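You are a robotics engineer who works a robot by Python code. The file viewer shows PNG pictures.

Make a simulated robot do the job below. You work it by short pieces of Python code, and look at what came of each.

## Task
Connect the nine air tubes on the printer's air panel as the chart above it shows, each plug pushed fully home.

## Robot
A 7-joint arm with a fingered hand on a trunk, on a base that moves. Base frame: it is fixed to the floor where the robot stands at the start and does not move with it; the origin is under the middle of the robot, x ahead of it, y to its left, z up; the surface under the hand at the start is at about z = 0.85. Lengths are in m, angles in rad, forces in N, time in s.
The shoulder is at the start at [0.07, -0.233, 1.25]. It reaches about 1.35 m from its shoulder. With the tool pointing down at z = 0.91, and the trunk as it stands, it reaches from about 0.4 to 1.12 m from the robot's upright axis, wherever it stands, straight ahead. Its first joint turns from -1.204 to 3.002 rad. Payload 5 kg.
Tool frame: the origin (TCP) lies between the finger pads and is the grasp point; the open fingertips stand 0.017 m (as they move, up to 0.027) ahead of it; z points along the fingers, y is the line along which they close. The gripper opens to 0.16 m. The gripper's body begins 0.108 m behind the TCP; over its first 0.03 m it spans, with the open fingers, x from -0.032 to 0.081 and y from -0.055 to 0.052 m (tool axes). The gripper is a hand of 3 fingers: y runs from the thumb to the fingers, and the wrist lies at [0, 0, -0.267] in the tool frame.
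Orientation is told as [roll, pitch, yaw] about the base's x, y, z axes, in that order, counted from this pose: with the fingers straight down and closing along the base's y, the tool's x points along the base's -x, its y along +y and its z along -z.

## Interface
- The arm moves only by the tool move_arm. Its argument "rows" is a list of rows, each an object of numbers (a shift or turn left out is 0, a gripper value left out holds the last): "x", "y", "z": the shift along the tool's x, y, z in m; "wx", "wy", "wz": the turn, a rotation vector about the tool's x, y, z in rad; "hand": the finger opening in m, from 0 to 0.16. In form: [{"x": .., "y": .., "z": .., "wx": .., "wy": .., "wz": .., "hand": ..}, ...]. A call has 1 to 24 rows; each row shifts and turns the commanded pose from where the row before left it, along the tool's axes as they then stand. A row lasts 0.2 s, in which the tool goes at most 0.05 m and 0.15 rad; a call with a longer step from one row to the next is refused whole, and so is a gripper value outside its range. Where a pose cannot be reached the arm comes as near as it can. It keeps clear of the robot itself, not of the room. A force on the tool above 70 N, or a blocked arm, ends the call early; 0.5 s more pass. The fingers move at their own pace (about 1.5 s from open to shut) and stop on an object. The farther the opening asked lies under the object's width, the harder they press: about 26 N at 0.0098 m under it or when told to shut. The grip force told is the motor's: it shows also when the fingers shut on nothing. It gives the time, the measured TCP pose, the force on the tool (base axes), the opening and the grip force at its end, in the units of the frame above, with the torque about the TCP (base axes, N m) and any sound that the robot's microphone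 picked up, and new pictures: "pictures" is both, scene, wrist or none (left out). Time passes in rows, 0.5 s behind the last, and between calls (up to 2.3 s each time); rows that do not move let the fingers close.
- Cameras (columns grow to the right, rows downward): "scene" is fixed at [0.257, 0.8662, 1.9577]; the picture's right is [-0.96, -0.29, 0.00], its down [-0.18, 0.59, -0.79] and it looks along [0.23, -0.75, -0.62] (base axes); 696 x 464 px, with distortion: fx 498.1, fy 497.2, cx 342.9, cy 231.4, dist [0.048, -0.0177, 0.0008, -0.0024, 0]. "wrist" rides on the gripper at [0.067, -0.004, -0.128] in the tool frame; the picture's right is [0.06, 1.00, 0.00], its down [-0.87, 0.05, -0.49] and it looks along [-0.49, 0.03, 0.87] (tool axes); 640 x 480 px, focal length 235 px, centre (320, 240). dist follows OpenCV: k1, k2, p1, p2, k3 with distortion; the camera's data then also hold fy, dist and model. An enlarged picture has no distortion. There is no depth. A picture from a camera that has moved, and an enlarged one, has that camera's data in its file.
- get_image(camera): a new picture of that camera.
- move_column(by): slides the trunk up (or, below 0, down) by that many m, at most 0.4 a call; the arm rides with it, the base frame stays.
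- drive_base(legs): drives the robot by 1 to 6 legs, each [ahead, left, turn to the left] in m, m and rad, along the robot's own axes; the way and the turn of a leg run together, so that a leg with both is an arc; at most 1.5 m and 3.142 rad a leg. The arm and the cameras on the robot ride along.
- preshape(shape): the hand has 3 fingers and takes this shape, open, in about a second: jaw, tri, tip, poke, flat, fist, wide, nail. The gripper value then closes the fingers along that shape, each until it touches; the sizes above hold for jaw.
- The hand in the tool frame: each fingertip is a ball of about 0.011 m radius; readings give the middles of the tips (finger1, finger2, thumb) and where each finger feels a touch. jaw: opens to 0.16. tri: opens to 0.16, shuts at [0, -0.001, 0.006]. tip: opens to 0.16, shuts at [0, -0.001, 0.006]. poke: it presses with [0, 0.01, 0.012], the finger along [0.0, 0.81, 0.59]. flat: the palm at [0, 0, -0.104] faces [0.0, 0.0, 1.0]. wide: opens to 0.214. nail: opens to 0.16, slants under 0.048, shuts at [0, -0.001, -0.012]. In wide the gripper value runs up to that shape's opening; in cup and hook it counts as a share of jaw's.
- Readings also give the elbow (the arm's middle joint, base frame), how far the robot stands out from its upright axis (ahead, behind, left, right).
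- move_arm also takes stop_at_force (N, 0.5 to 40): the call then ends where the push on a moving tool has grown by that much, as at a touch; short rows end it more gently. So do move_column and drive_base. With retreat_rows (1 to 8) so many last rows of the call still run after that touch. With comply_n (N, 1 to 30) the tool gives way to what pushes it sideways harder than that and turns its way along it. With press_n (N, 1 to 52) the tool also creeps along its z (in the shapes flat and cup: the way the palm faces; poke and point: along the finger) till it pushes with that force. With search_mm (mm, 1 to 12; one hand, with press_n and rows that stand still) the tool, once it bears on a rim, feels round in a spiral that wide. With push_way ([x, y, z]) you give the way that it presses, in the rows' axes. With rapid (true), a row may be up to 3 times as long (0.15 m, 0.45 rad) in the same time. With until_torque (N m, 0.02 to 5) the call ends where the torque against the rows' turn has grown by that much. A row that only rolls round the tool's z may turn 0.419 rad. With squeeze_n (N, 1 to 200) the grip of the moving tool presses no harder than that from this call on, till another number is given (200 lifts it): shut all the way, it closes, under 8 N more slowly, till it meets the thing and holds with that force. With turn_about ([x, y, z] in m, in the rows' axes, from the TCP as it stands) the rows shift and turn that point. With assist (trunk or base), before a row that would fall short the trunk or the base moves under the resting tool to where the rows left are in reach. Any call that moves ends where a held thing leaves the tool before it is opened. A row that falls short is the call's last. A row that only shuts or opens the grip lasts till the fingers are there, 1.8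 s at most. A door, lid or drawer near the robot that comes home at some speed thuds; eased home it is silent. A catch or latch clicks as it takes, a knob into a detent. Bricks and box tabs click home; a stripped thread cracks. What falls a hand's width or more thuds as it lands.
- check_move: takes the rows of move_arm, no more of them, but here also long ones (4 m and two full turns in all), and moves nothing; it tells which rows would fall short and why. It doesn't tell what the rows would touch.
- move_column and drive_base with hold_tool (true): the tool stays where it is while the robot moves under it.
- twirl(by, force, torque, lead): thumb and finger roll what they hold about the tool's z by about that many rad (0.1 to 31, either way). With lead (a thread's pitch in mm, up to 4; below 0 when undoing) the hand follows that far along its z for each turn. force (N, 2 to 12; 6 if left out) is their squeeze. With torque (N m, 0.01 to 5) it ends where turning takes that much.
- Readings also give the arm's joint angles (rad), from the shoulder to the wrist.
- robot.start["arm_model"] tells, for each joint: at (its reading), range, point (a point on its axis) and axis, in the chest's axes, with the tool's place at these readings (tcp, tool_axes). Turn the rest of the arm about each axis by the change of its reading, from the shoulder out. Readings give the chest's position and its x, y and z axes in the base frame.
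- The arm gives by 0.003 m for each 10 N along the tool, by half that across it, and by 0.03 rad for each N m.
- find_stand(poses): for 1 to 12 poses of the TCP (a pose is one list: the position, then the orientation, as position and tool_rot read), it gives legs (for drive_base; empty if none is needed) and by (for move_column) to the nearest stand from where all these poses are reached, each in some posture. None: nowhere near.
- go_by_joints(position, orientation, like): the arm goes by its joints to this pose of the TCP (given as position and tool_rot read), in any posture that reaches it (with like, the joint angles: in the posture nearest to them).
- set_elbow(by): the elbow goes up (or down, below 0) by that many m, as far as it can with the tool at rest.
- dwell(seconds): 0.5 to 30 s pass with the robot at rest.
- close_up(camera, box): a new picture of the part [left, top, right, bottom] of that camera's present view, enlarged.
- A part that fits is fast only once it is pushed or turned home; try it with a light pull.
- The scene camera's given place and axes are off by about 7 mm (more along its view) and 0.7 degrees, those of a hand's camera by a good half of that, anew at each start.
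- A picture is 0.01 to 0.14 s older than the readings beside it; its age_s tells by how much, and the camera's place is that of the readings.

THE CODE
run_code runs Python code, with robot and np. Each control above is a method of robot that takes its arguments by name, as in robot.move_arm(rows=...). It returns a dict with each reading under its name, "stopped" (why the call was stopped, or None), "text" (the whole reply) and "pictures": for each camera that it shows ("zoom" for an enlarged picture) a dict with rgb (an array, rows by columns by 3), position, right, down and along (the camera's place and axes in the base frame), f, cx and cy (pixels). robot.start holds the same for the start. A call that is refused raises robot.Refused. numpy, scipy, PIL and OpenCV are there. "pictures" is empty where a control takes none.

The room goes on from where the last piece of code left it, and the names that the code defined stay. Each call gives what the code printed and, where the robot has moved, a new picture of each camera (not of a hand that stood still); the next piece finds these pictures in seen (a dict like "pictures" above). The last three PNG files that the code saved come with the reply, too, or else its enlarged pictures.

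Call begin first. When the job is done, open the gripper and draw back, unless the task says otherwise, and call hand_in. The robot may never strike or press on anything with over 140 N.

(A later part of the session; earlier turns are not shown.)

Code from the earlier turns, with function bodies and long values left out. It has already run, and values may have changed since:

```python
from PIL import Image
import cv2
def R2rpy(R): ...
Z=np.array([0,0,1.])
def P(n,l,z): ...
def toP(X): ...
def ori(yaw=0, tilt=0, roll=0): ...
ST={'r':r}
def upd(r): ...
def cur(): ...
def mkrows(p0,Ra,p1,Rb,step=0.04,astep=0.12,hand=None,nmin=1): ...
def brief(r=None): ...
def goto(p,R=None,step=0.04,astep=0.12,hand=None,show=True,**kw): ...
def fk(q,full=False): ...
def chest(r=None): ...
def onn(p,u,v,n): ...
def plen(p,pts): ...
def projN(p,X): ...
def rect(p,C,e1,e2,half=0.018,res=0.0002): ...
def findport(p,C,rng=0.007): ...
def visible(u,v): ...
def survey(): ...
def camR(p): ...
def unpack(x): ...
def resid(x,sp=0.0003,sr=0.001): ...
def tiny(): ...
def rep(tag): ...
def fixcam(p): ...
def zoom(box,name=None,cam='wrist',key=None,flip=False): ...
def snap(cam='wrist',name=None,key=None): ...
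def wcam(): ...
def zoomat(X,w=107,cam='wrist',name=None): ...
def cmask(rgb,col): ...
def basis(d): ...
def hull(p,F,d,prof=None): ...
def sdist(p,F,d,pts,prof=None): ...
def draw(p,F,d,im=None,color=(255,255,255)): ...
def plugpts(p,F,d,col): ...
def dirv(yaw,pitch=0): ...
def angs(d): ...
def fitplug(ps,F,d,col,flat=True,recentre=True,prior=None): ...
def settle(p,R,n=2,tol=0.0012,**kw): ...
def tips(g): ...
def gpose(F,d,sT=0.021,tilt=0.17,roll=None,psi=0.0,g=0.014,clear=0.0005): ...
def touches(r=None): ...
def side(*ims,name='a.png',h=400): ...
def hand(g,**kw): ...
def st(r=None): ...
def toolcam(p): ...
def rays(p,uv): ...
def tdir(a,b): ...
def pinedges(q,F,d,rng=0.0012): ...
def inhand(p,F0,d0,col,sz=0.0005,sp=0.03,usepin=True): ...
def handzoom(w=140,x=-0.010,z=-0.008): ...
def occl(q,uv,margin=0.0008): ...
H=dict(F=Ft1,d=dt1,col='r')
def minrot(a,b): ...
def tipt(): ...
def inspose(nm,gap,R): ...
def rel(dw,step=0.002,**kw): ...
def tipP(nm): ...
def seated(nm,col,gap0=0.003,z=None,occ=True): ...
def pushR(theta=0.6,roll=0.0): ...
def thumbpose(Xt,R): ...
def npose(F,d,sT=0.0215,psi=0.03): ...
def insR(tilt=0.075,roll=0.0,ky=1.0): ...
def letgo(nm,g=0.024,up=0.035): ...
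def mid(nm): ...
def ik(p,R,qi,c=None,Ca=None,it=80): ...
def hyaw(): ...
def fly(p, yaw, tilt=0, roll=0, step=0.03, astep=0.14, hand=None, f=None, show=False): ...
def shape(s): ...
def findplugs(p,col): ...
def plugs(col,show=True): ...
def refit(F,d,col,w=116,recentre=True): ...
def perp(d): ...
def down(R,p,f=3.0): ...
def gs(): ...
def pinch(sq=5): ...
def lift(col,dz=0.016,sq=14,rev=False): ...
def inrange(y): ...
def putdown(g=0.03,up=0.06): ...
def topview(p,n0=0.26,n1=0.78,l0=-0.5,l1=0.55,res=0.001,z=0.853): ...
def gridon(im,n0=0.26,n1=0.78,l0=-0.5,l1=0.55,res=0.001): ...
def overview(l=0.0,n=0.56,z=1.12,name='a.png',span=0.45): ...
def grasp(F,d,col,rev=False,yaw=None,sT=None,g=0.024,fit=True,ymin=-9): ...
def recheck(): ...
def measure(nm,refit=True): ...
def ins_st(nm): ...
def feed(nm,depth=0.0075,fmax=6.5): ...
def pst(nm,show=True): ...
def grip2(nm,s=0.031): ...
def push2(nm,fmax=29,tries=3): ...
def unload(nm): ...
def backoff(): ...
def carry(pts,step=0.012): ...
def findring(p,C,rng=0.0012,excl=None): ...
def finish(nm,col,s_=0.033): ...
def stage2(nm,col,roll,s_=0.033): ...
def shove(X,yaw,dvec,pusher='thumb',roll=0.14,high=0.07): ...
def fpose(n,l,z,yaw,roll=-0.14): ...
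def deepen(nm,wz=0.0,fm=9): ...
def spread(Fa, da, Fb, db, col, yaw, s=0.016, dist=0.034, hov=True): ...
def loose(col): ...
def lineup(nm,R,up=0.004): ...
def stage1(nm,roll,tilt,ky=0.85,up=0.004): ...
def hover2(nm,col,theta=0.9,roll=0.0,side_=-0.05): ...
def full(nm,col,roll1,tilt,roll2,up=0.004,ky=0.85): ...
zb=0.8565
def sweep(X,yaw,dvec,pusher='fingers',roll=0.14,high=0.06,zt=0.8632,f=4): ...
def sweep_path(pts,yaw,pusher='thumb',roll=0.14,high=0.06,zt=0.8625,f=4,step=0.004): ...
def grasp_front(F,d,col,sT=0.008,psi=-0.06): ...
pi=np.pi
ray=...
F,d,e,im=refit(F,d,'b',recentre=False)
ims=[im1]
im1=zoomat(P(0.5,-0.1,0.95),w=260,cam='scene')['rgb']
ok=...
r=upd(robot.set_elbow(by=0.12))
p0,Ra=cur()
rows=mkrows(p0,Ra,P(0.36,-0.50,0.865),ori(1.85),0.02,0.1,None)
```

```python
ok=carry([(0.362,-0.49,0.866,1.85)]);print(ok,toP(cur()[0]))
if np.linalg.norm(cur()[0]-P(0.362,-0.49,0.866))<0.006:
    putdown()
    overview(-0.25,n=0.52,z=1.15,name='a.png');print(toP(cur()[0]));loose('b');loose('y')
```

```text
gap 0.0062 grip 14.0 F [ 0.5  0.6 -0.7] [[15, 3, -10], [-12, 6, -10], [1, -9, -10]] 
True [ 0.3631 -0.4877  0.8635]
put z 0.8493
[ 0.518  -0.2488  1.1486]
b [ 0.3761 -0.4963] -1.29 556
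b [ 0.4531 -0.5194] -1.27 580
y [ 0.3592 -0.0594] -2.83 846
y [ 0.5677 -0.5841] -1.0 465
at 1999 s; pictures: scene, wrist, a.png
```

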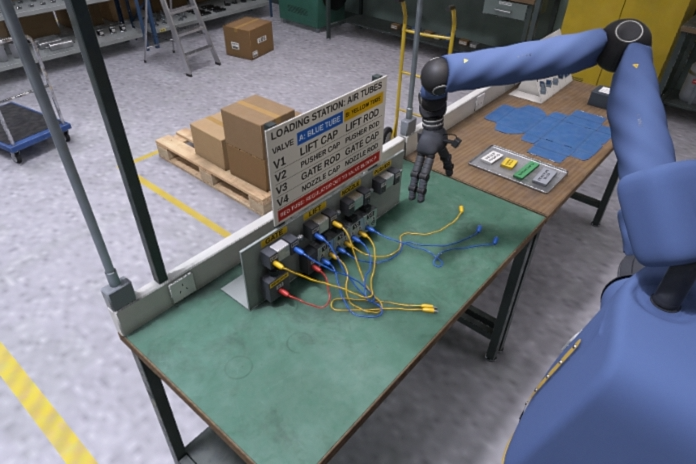

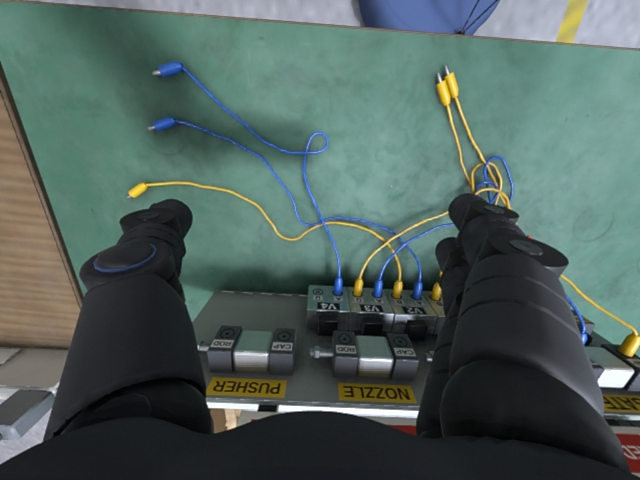

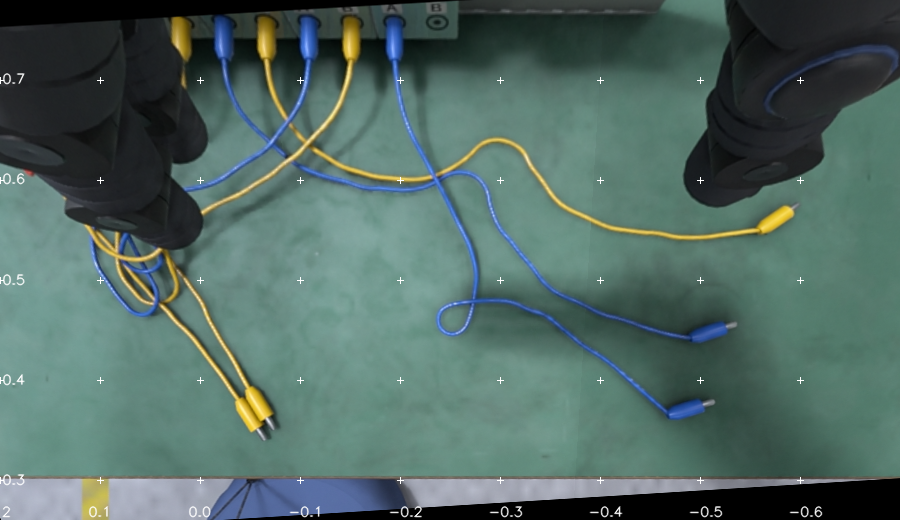

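```python
fly(P(0.47,0.0,1.08),0.0,hand=0.16)
fly(P(0.52,0.05,1.03),0.0,-0.05)
z1=zoomat(P(0.53,0.06,0.86),w=200)
z2=zoomat(P(0.53,0.06,0.865),w=85,cam='scene')
Image.fromarray(z1['rgb']).resize((1120,840),Image.LANCZOS).save('a.png');Image.fromarray(z2['rgb']).resize((1044,696),Image.LANCZOS).save('b.png')
```

```text
at 2002 s; pictures: scene, wrist, a.png, b.png
```

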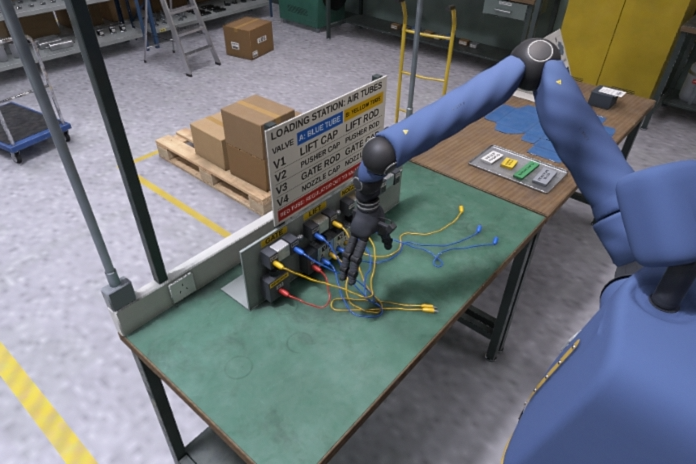

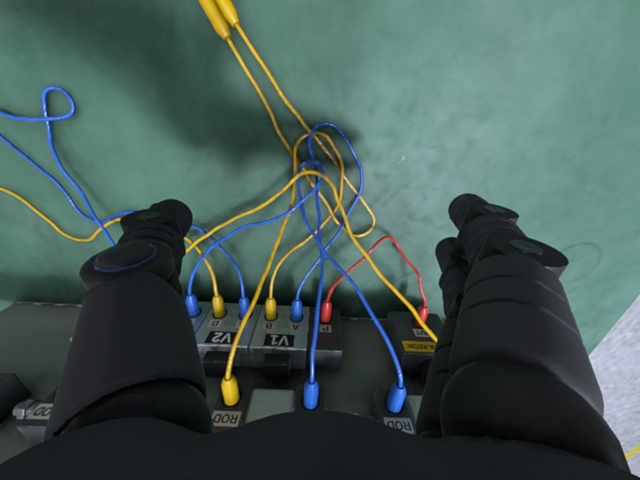

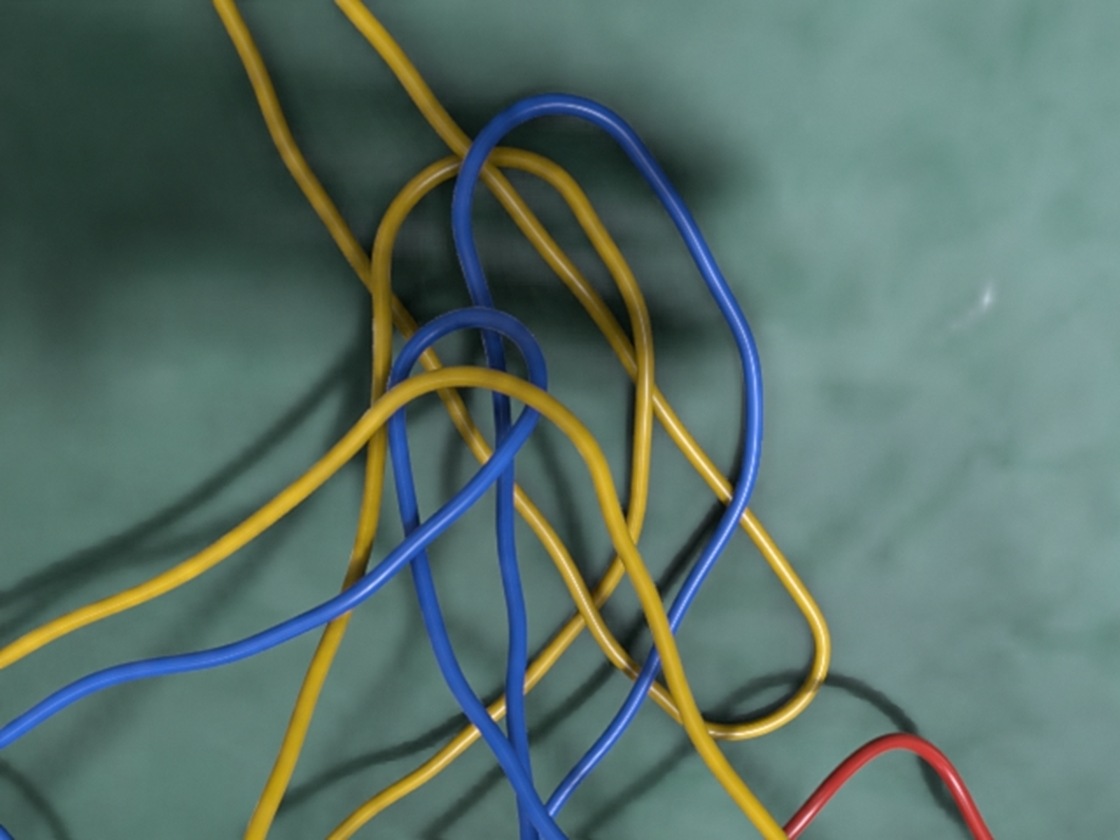

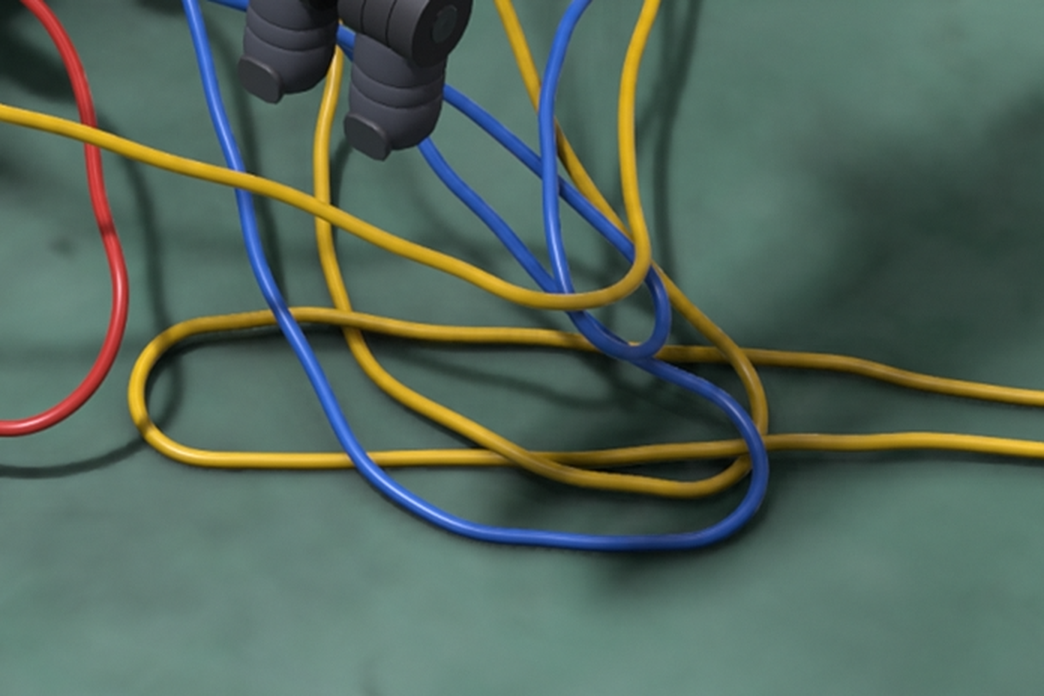

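```python
fly(P(0.38,-0.05,0.95),0.5,hand=0.16)
z=zoomat(P(0.39,-0.04,zb),w=220)
def px2P(z,u,v,zz=0.8565):
    ray=(u-z['cx'])/z['f']*np.array(z['right'])+(v-z['cy'])/z['f']*np.array(z['down'])+np.array(z['along'])
    return np.array(z['position'])+ray*((zz-z['position'][2])/ray[2])
im=z['rgb'].copy()
for n_ in np.arange(0.33,0.47,0.02):
    for l_ in np.arange(-0.12,0.05,0.02):
        uv=projN(z,P(n_,l_,0.855)[None])[0];cv2.drawMarker(im,(int(uv[0]),int(uv[1])),(255,255,255),cv2.MARKER_CROSS,5)
        if abs(l_+0.12)<1e-6 or abs(n_-0.33)<1e-6: cv2.putText(im,'%.2f,%.2f'%(n_,l_),(int(uv[0])-30,int(uv[1])-6),cv2.FONT_HERSHEY_SIMPLEX,0.33,(255,255,255),1)
Image.fromarray(im).resize((1120,840),Image.LANCZOS).save('a.png');zA=z;print(toP(cur()[0]))
```

```text
[ 0.3823 -0.0515  0.9494]
at 2004 s; pictures: scene, wrist, a.png
```

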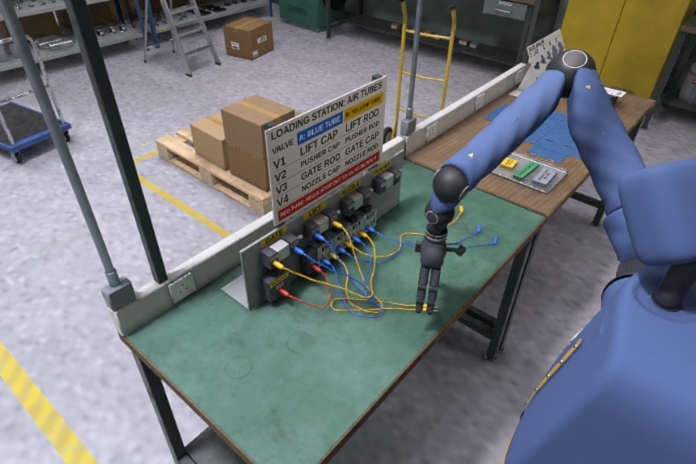

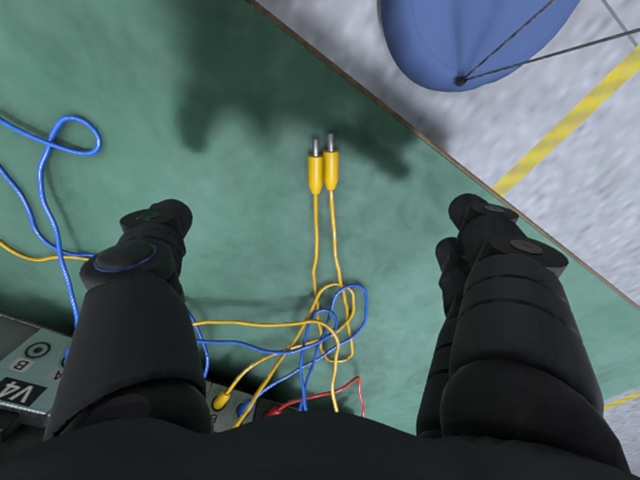

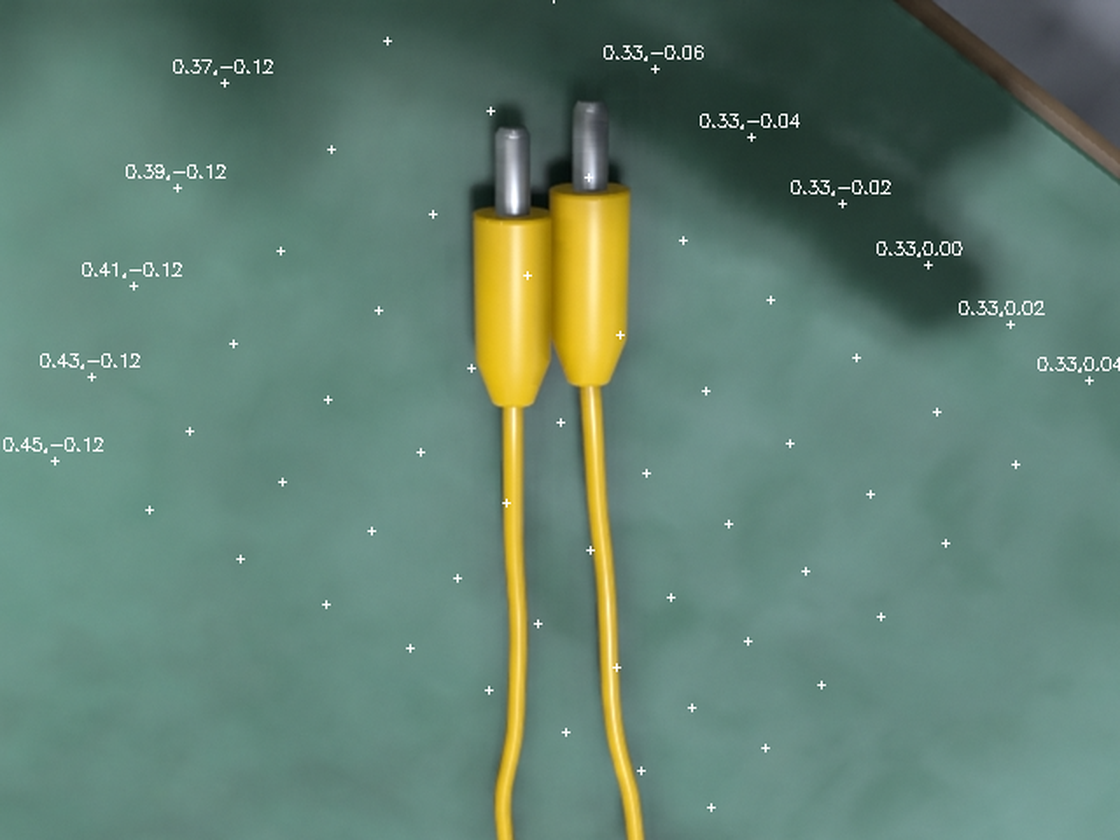

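```python
pix=[(565,790),(515,660),(485,500),(478,380),(455,290),(380,280),(290,290)]
pts=[px2P(zA,u/1.75,v/1.75,0.8545 if v>600 else 0.8565) for u,v in pix]
print(np.round([toP(p)[:2] for p in pts],3).tolist())
print(sweep_path(pts,0.5,step=0.003))
fly(P(0.39,-0.08,0.95),0.5)
side(zoomat(P(0.40,-0.06,zb),w=260)['rgb'],h=480);loose('y')
```

```text
[[0.464, 0.009], [0.441, -0.019], [0.411, -0.044], [0.391, -0.058], [0.379, -0.07], [0.385, -0.082], [0.395, -0.095]]
tip [0.4643 0.0097 0.8603]
tip [ 0.3963 -0.0945  0.8613]
True
y [ 0.3562 -0.0609] -2.56 431
y [ 0.387  -0.1187] -2.62 402
at 2027 s; pictures: scene, wrist, a.png
```

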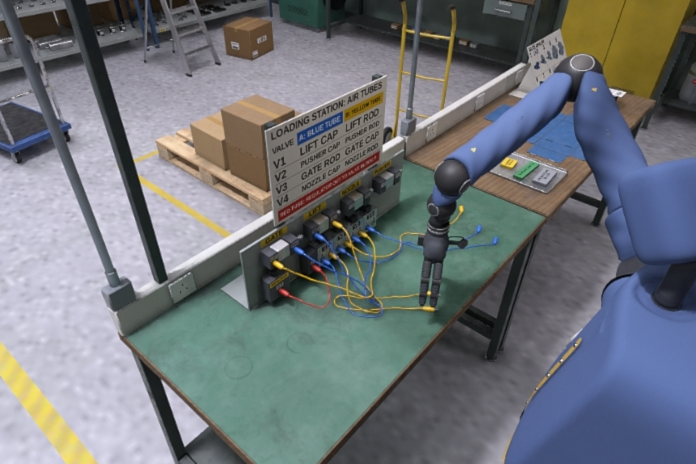

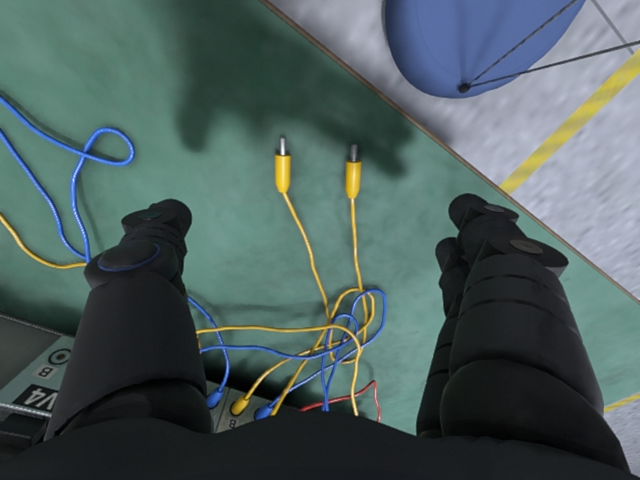

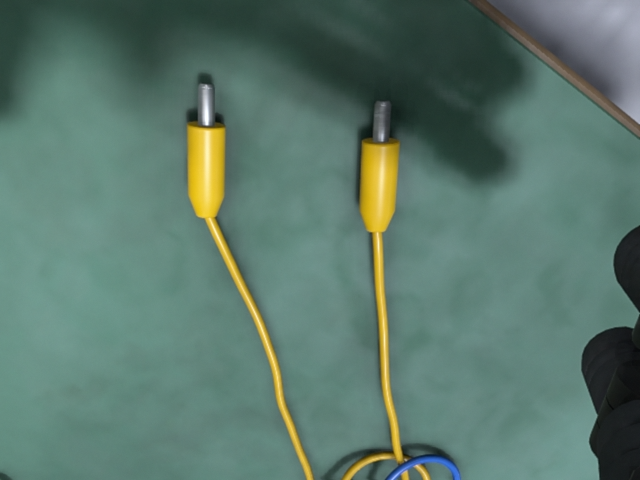

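```python
F,d,e,im=refit(P(0.387,-0.1187,zb),dirv(-2.62),'y')
ok,ims=grasp(F,d,'y',rev=True);print(ok)
if ok:
    ok=carry([(0.44,-0.145,0.868,pi-1.9),(0.485,-0.165,0.866,pi-1.15)])
    ims.append(zoomat(P(0.47,-0.03,0.87),w=180,cam='scene')['rgb'])
side(*ims,h=380)
```

```text
Traceback (most recent call last):
  File "code136", line 1, in <module>
    F,d,e,im=refit(P(0.387,-0.1187,zb),dirv(-2.62),'y')
             ~~~~~^^^^^^^^^^^^^^^^^^^^^^^^^^^^^^^^^^^^^
  File "code66", line 37, in refit
    z=zoomat(F-0.015*d,w=w);F1,d1,e=fitplug(z,F,d,col,recentre=recentre);print('fit',np.round(toP(F1)[:2],4),round(angs(d1)[0],3),'err',round(e,2))
                                    ~~~~~~~^^^^^^^^^^^^^^^^^^^^^^^^^^^^^
  File "code16", line 78, in fitplug
    if recentre: C=onz(ps[0],*D[0][2],C[2])-0.001*d
                   ~~~^^^^^^^^^^^^^^^^^^^^^
  File "code2", line 13, in onz
    o,d=ray(p,u,v); return o+d*(z-o[2])/d[2]
        ~~~^^^^^^^
TypeError: 'numpy.ndarray' object is not callable
at 2027 s; pictures: 1920_zoom.png
```

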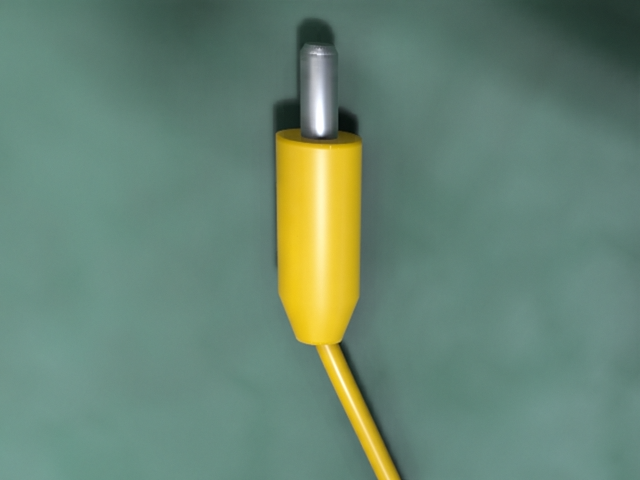

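```python
import linecache,re,ast
defs={}
for i in range(1,140):
    src=''.join(linecache.getlines('code%d'%i))
    if not src: continue
    try: tree=ast.parse(src)
    except Exception: continue
    for nd in tree.body:
        if isinstance(nd,ast.FunctionDef): defs[nd.name]=(i,ast.get_source_segment(src,nd))
bad=[k_ for k_ in defs if not callable(globals().get(k_))]
print(bad)
for k_ in bad: print(defs[k_])
exec(defs['ray'][1]);print(ray)
```

```text
['ray', 'res']
(2, "def ray(p,u,v):\n    if 'dist' in p and p.get('dist') is not None:\n        K=np.array([[p['f'],0,p['cx']],[0,p.get('fy',p['f']),p['cy']],[0,0,1]])\n        x,y=cv2.undistortPoints(np.array([[[u,v]]],float),K,np.array(p['dist']))[0,0]\n    else:\n        x=(u-p['cx'])/p['f']; y=(v-p['cy'])/p.get('fy',p['f'])\n    d=np.array(p['right'])*x+np.array(p['down'])*y+np.array(p['along'])\n    return np.array(p['position']),d/np.linalg.norm(d)")
(17, 'def res(x):\n    prof=[(0,x[5]-0.0004),(0.0005,x[5]),(x[6],x[5]),(x[7],x[8])]\n    return np.concatenate([(sdist(p,x[:3]+x[9+3*i:12+3*i],dirv(x[3],x[4]),pts,prof)+0.5)/sc/0.0002 for i,(p,(pts,sc,_)) in enumerate(zip(ps,D))]+[x[9:]/0.0002])')
<function ray at 0x7f16ba7e4900>
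at 2027 s; pictures: none, as the robot has not moved
```

```python
F,d,e,im=refit(P(0.387,-0.1187,zb),dirv(-2.62),'y')
ok,ims=grasp(F,d,'y',rev=True);print(ok)
if ok:
    ok=carry([(0.44,-0.145,0.868,pi-1.9),(0.485,-0.165,0.866,pi-1.15)])
    ims.append(zoomat(P(0.47,-0.03,0.87),w=180,cam='scene')['rgb'])
side(*ims,h=380)
```

```text
fit [ 0.3847 -0.1194] -2.661 err 0.12
fit [ 0.3839 -0.1207] -2.655 err 0.1
down z 0.8486 off [1.1 0.6] F 3.7 [[17, 17, -1], None, [0, -24, -1]]
gap 0.0102 grip 5.1 F [0.1 0.1 1.4] [[14, 6, -8], [-13, 8, -8], [2, -10, -8]] 
gap 0.0074 grip 14.2 F [ 0.5  0.1 -1.1] [[15, 4, -10], [-13, 7, -10], [1, -9, -10]] 
True
gap 0.007 grip 13.8 F [-0.6 -0.6 -0.1] [[14, 5, -10], [-12, 6, -9], [1, -7, -10]]
at 2046 s; pictures: scene, wrist, a.png
```

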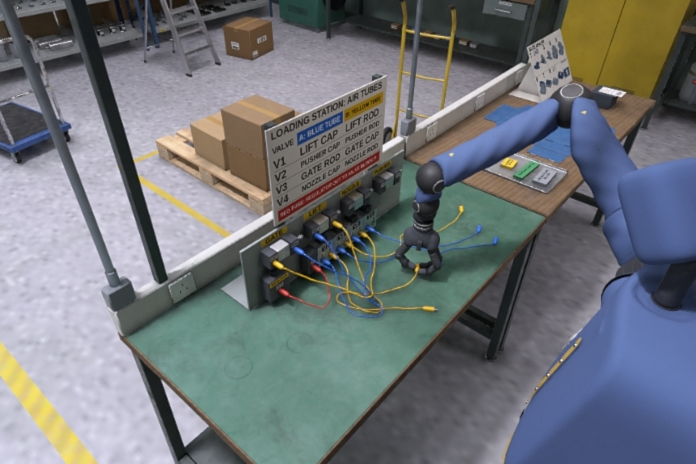

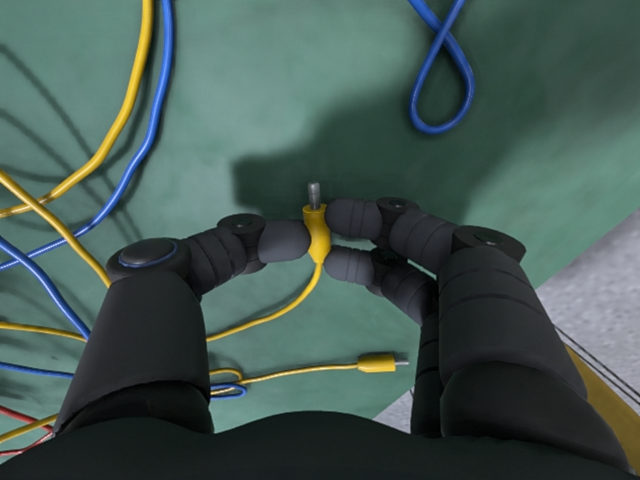

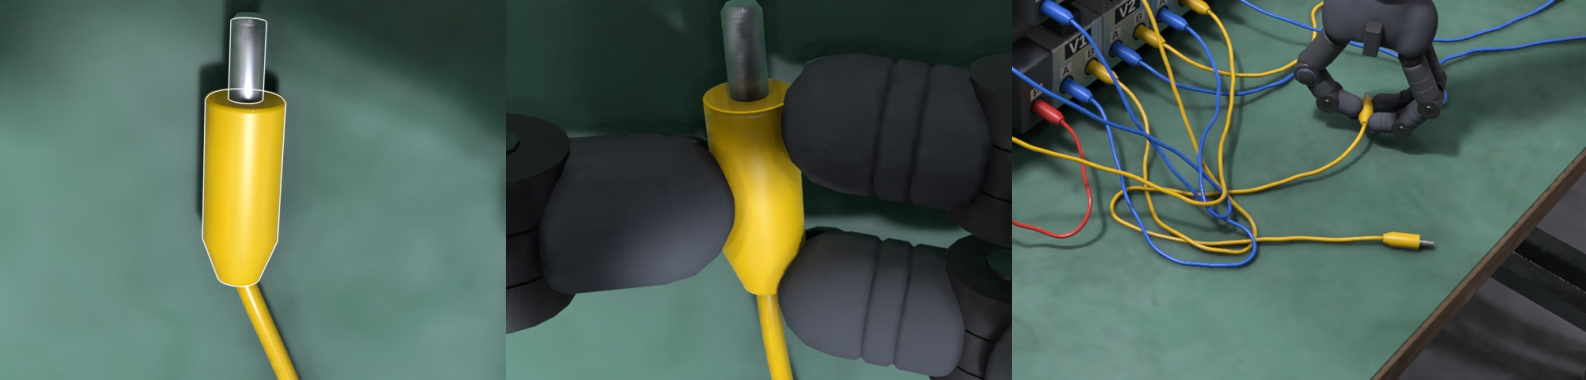

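```python
putdown()
fly(P(0.40,-0.08,0.95),0.55,hand=0.044)
F,d,e,im=refit(P(0.356,-0.061,zb),dirv(-2.56),'y')
ok,ims=grasp(F,d,'y',rev=True);print(ok)
if ok:
    ok=carry([(0.365,-0.11,0.868,pi-2.1),(0.385,-0.17,0.866,pi-1.5),(0.39,-0.19,0.866,pi-1.25)])
    ims.append(zoomat(P(0.47,-0.05,0.87),w=180,cam='scene')['rgb'])
side(*ims[-2:],h=420)
```

```text
put z 0.8486
fit [ 0.354 -0.063] -2.562 err 0.08
fit [ 0.3535 -0.0625] -2.567 err 0.12
down z 0.8489 off [ 1.  -1.1] F 3.6 [[16, 19, -2], [-16, 19, -1], None]
gap 0.0091 grip 4.8 F [0.1 0.  2.2] [[15, 5, -9], [-14, 8, -8], [1, -8, -10]] 
gap 0.0064 grip 13.9 F [ 0.7 -0.   0.1] [[15, 4, -11], [-13, 5, -10], [1, -8, -10]] 
True
gap 0.0063 grip 13.9 F [0.5 0.3 0.7] [[14, 4, -11], [-13, 5, -11], [-1, -8, -10]]
at 2073 s; pictures: scene, wrist, a.png
```

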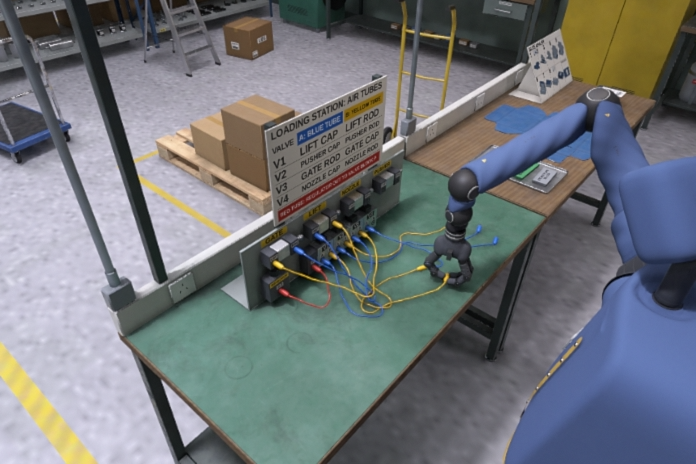

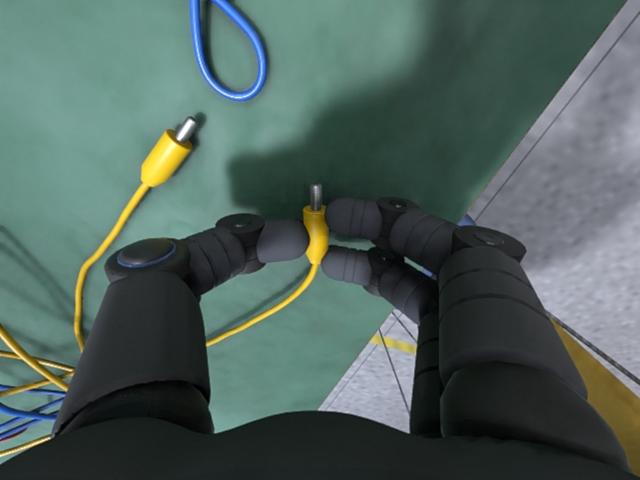

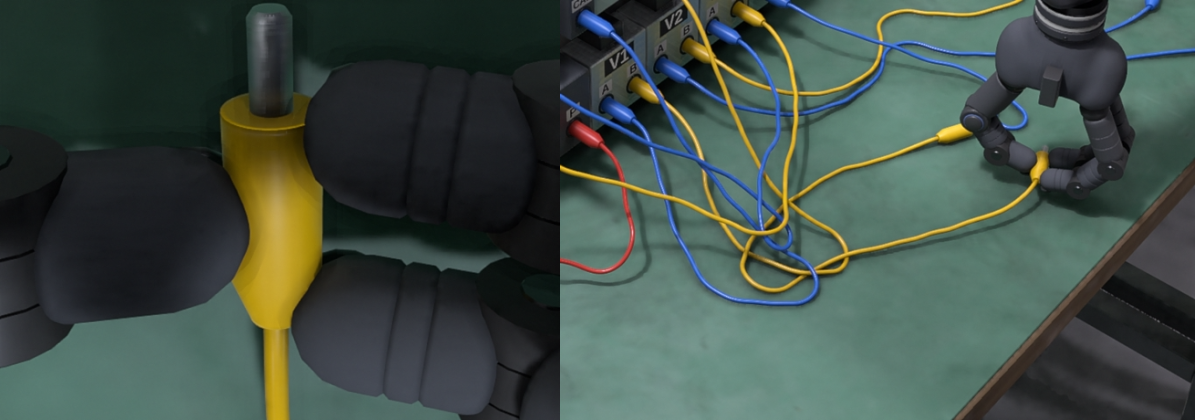

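```python
carry([(0.39,-0.20,0.864,pi-0.8)])
putdown()
shape('jaw')
fly(P(0.45,-0.14,1.0),0.3,hand=0.16)
overview(-0.08,n=0.50,z=1.10,name='a.png',span=0.35);loose('y')
```

```text
gap 0.0063 grip 14.0 F [ 0.3  0.1 -1.2] [[15, 4, -12], [-13, 4, -11], [-1, -8, -9]] 
put z 0.8498
y [ 0.3929 -0.2207] -1.56 450
y [ 0.5528 -0.2556] -1.35 449
y [ 0.5676 -0.5847] -1.04 574
at 2086 s; pictures: scene, wrist, a.png
```

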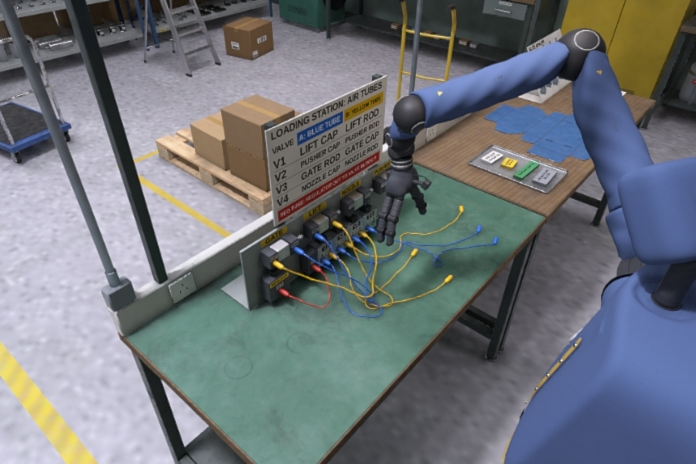

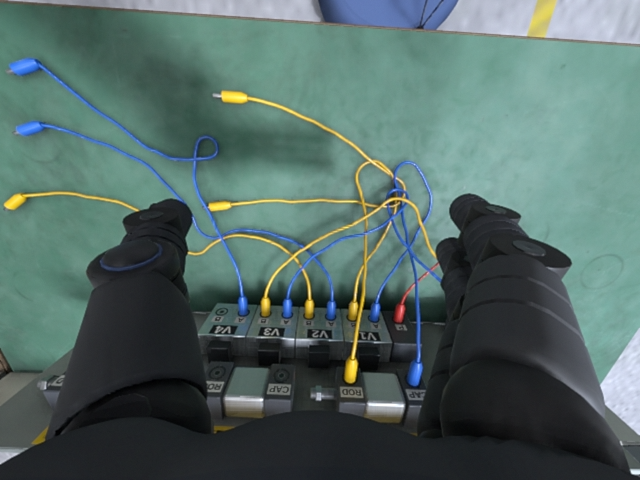

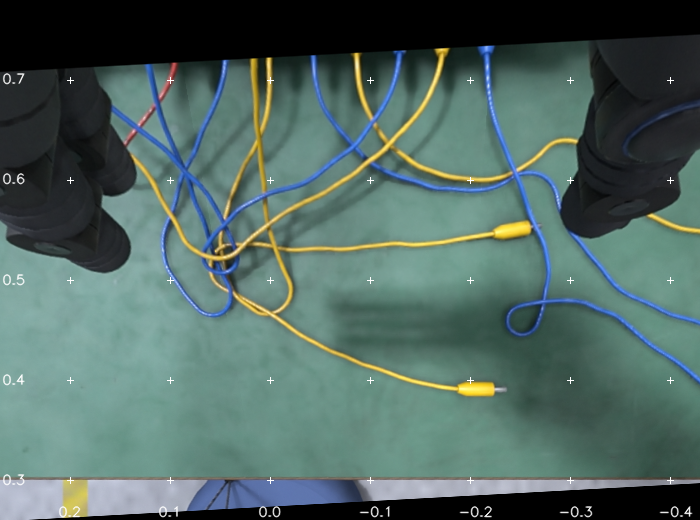

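```python
fly(P(0.53,-0.22,1.0),-1.3,hand=0.16)
F,d,e,im=refit(P(0.552,-0.256,zb),dirv(-1.42),'y')
z=zoomat(F-0.02*d,w=240);side(im,z['rgb'],h=400)
side(zoomat(P(0.55,-0.22,0.86),w=100,cam='scene')['rgb'],h=460,name='b.png');print(hyaw(),ST['r']['text'].split('joints allow')[1][:60])
```

```text
fit [ 0.5521 -0.2571] -1.395 err 0.1
-1.3034879998639985  a turn about the tool's z of: [0.698, -5.236]
trunk travel
at 2088 s; pictures: scene, wrist, a.png, b.png
```

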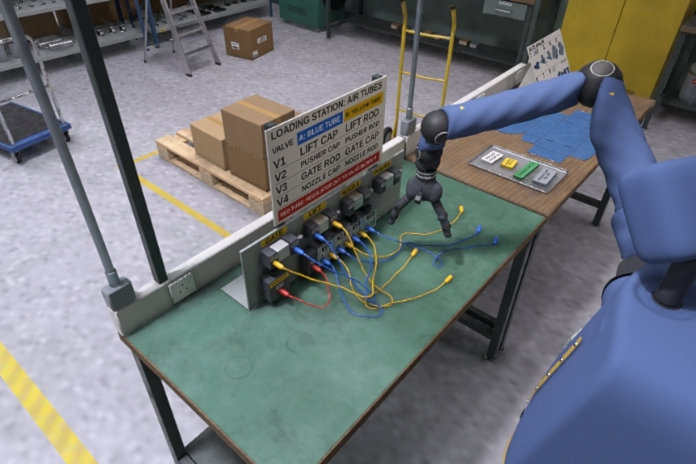

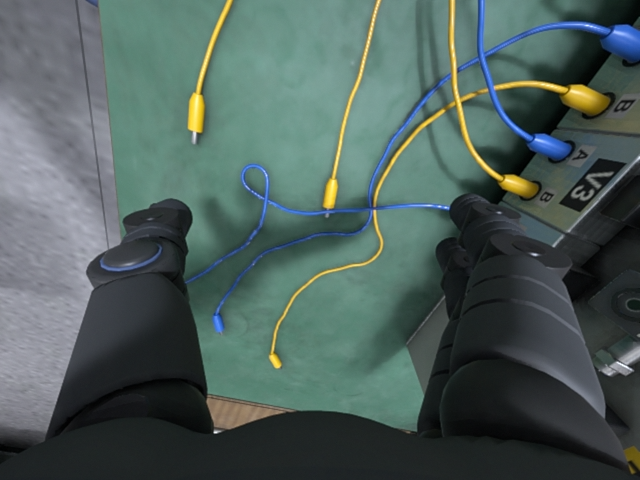

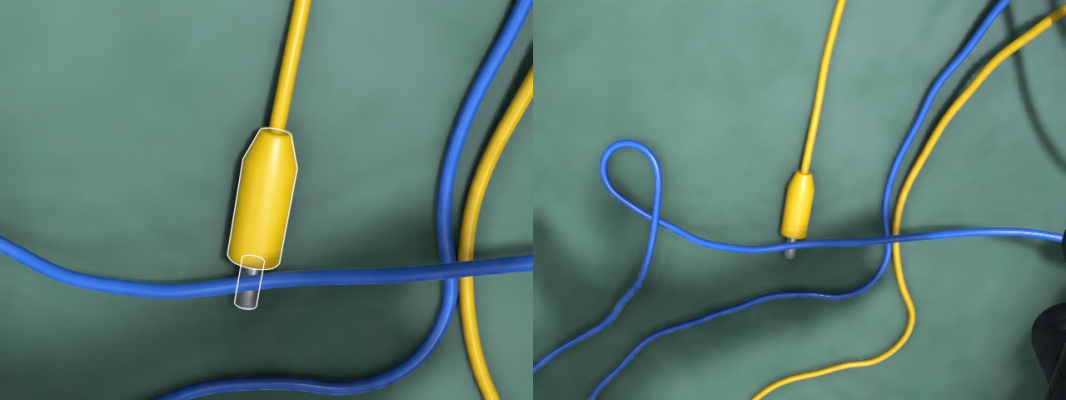

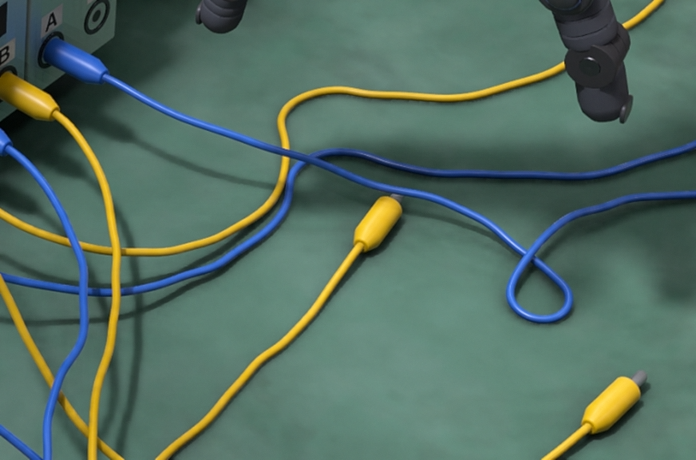

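```python
ok,ims=grasp(F,d,'y',sT=0.022);print(ok)
side(*ims,h=360)
```

```text
fit [ 0.552  -0.2577] -1.395 err 0.06
down z 0.852 off [-1.   0.6] F 2.8 []
False
at 2098 s; pictures: scene, wrist, a.png
```

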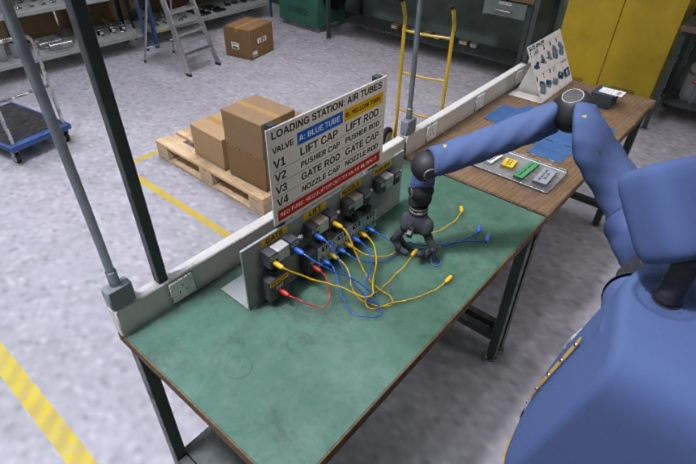

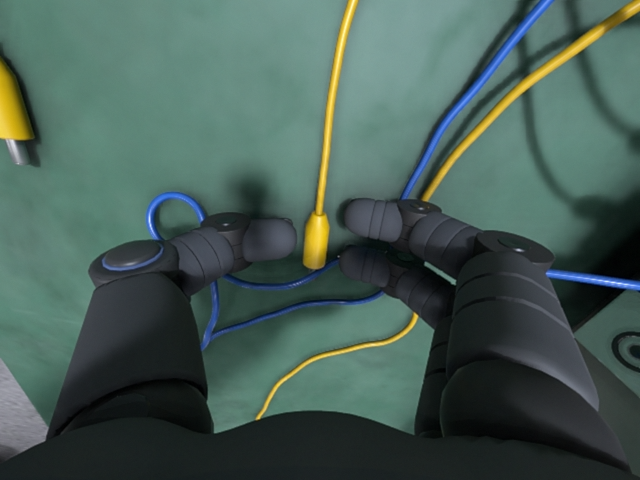

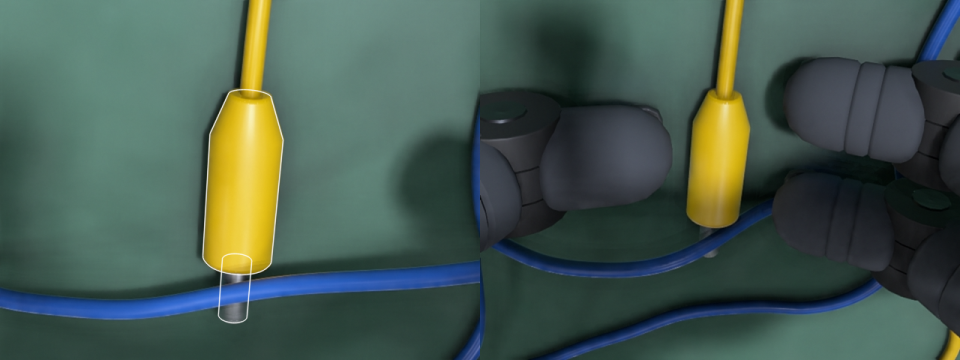

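```python
rel(0.03*Z,step=0.008)
F,d,e,im=refit(F,d,'y',recentre=False)
R=ori(angs(d)[0]+0.03);p=F-0.0215*d+0.001*R[:,1];p[2]=0.8485
ok=down(R,p-0.022*d);ims=[handzoom(w=200)['rgb']]
if ok:
    rel(0.0012*Z);r=rel(0.026*d,step=0.003,stop_at_force=4);print(r['stopped']);rel(-0.004*d)
    tp,tR=cur();print('off',np.round(toP(tp-p)*1000,1));ims.append(handzoom(w=200)['rgb'])
side(*ims,h=380)
```

```text
fit [ 0.5474 -0.2572] -1.417 err 0.07
down z 0.8478 off [1.9 1. ] F 2.7 [[16, 19, -2], [-15, 19, -1], [0, -24, -2]]
stopped in row 6: the force on the tool changed by as much as was asked; the commanded pose now lies on the row's line, as far along as the tool got
off [-0.5 11.7 -0.5]
at 2110 s; pictures: scene, wrist, a.png
```

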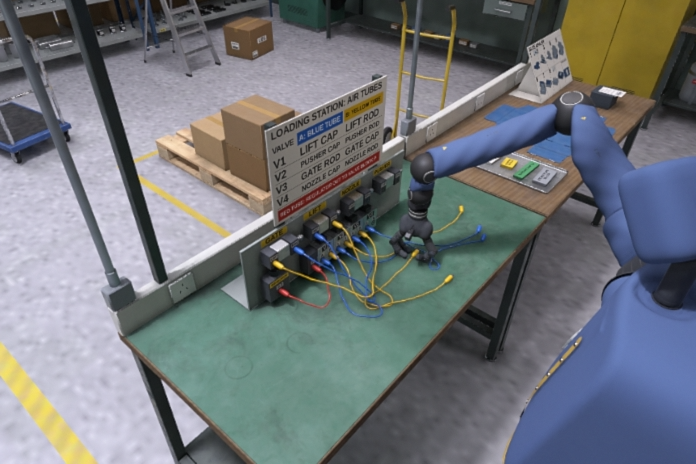

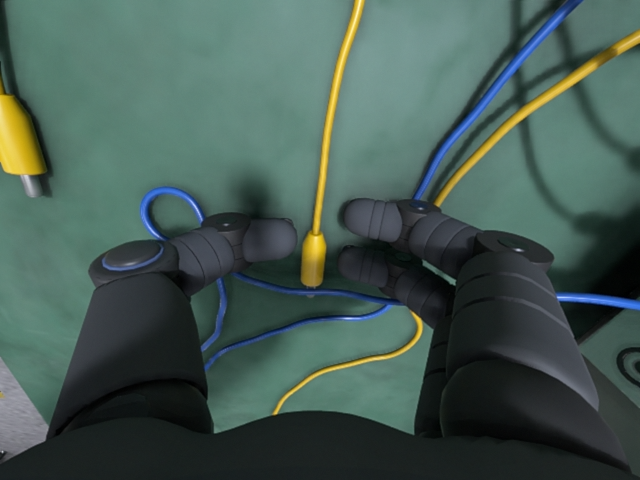

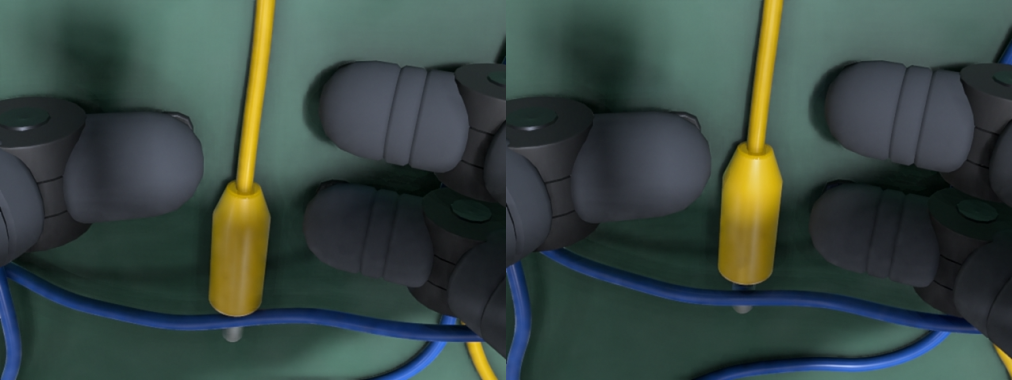

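```python
r=goto(p+0.003*Z+0.003*d,R,step=0.003,stop_at_force=5,show=False);print(r['stopped'],touches())
settle(p+0.003*Z,R,tol=0.0008,stop_at_force=5)
r=goto(p-0.004*Z,R,step=0.002,stop_at_force=3,show=False);r=upd(robot.move_arm(rows=[dict(z=0)]*2,press_n=3));tp,tR=cur()
print('off',np.round(toP(tp-p)*1000,1),touches());ims=[handzoom(w=200)['rgb']]
if tp[2]<0.8505 and np.linalg.norm((tp-p)[:2])<0.004:
    pinch(5);ims.append(lift('y',dz=0.008))
side(*ims,h=380)
```

```text
None {}
off [-1.5  1.8 -0.5] {'touch': [[0.0155, 0.0213, -0.0018], [-0.0155, 0.0205, -0.0024], [-0.0001, -0.0242, -0.0005]]}
gap 0.0073 grip 5.4 F [0.6 0.3 3.6] [[13, 8, -7], [-15, 8, -7], [-2, -8, -10]] 
gap 0.0047 grip 9.5 F [-0.5 -0.2  0. ] [[11, 4, -10], [-14, 5, -10], [0, -6, -10]] 
inhand [-22.4  -2.2  -7.5] [-0.991 -0.134 -0.007] 0.1
at 2119 s; pictures: scene, wrist, a.png
```

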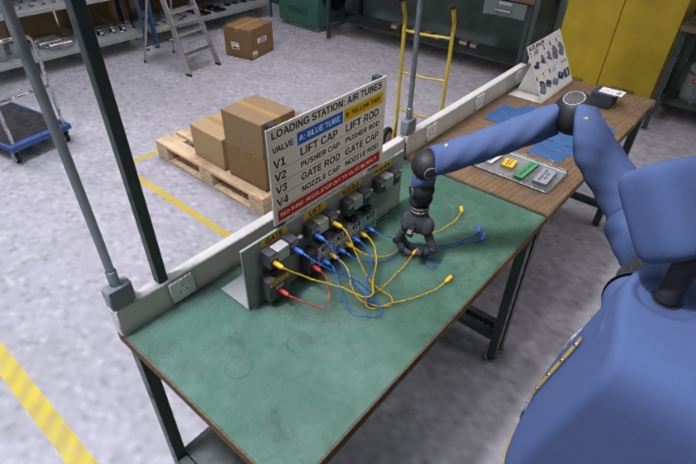

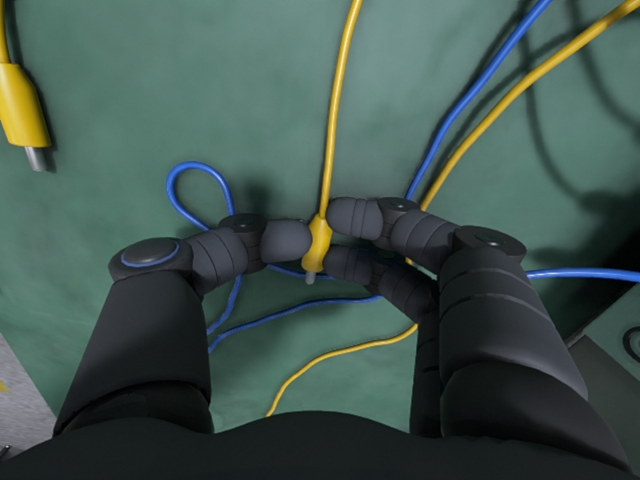

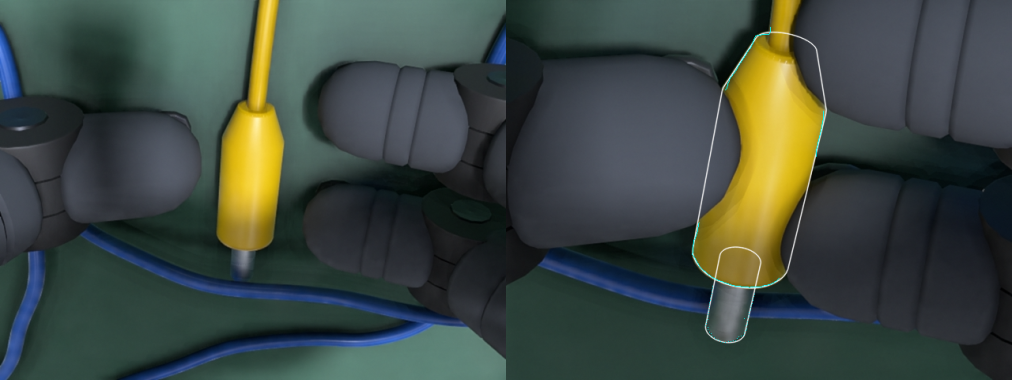

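```python
rel(0.006*Z-0.004*d)
carry([(0.535,-0.212,0.862,-1.25)])
tp,tR=cur();Fg=tp+tR@H['F'];Fg[2]=zb;dgs=tR@H['d'];dgs[2]=0;dgs/=np.linalg.norm(dgs)
putdown(up=0.05)
F,d,e,im=refit(Fg,dgs,'y')
ok,ims=grasp(F,d,'y',sT=0.020);print(ok);side(*ims,h=360)
```

```text
gap 0.0047 grip 9.7 F [-0.5  0.7 -0.4] [[12, 5, -10], [-14, 4, -9], [-1, -6, -10]] 
put z 0.8507
fit [ 0.5383 -0.2342] -1.38 err 0.05
fit [ 0.5392 -0.2344] -1.377 err 0.05
down z 0.8496 off [-1.5 -0.5] F 4.2 [[15, 19, -1], [-15, 18, -1], [0, -24, -1]]
gap 0.0092 grip 4.6 F [-0.1 -0.5  1.8] [[13, 5, -9], [-16, 9, -6], [-1, -6, -11]] 
gap 0.0061 grip 14.1 F [0.2 0.6 0.1] [[13, 5, -9], [-15, 5, -9], [-1, -8, -10]] 
inhand [-20.7  -1.8  -8.4] [-0.993 -0.109 -0.042] 0.11
True
at 2138 s; pictures: scene, wrist, a.png
```

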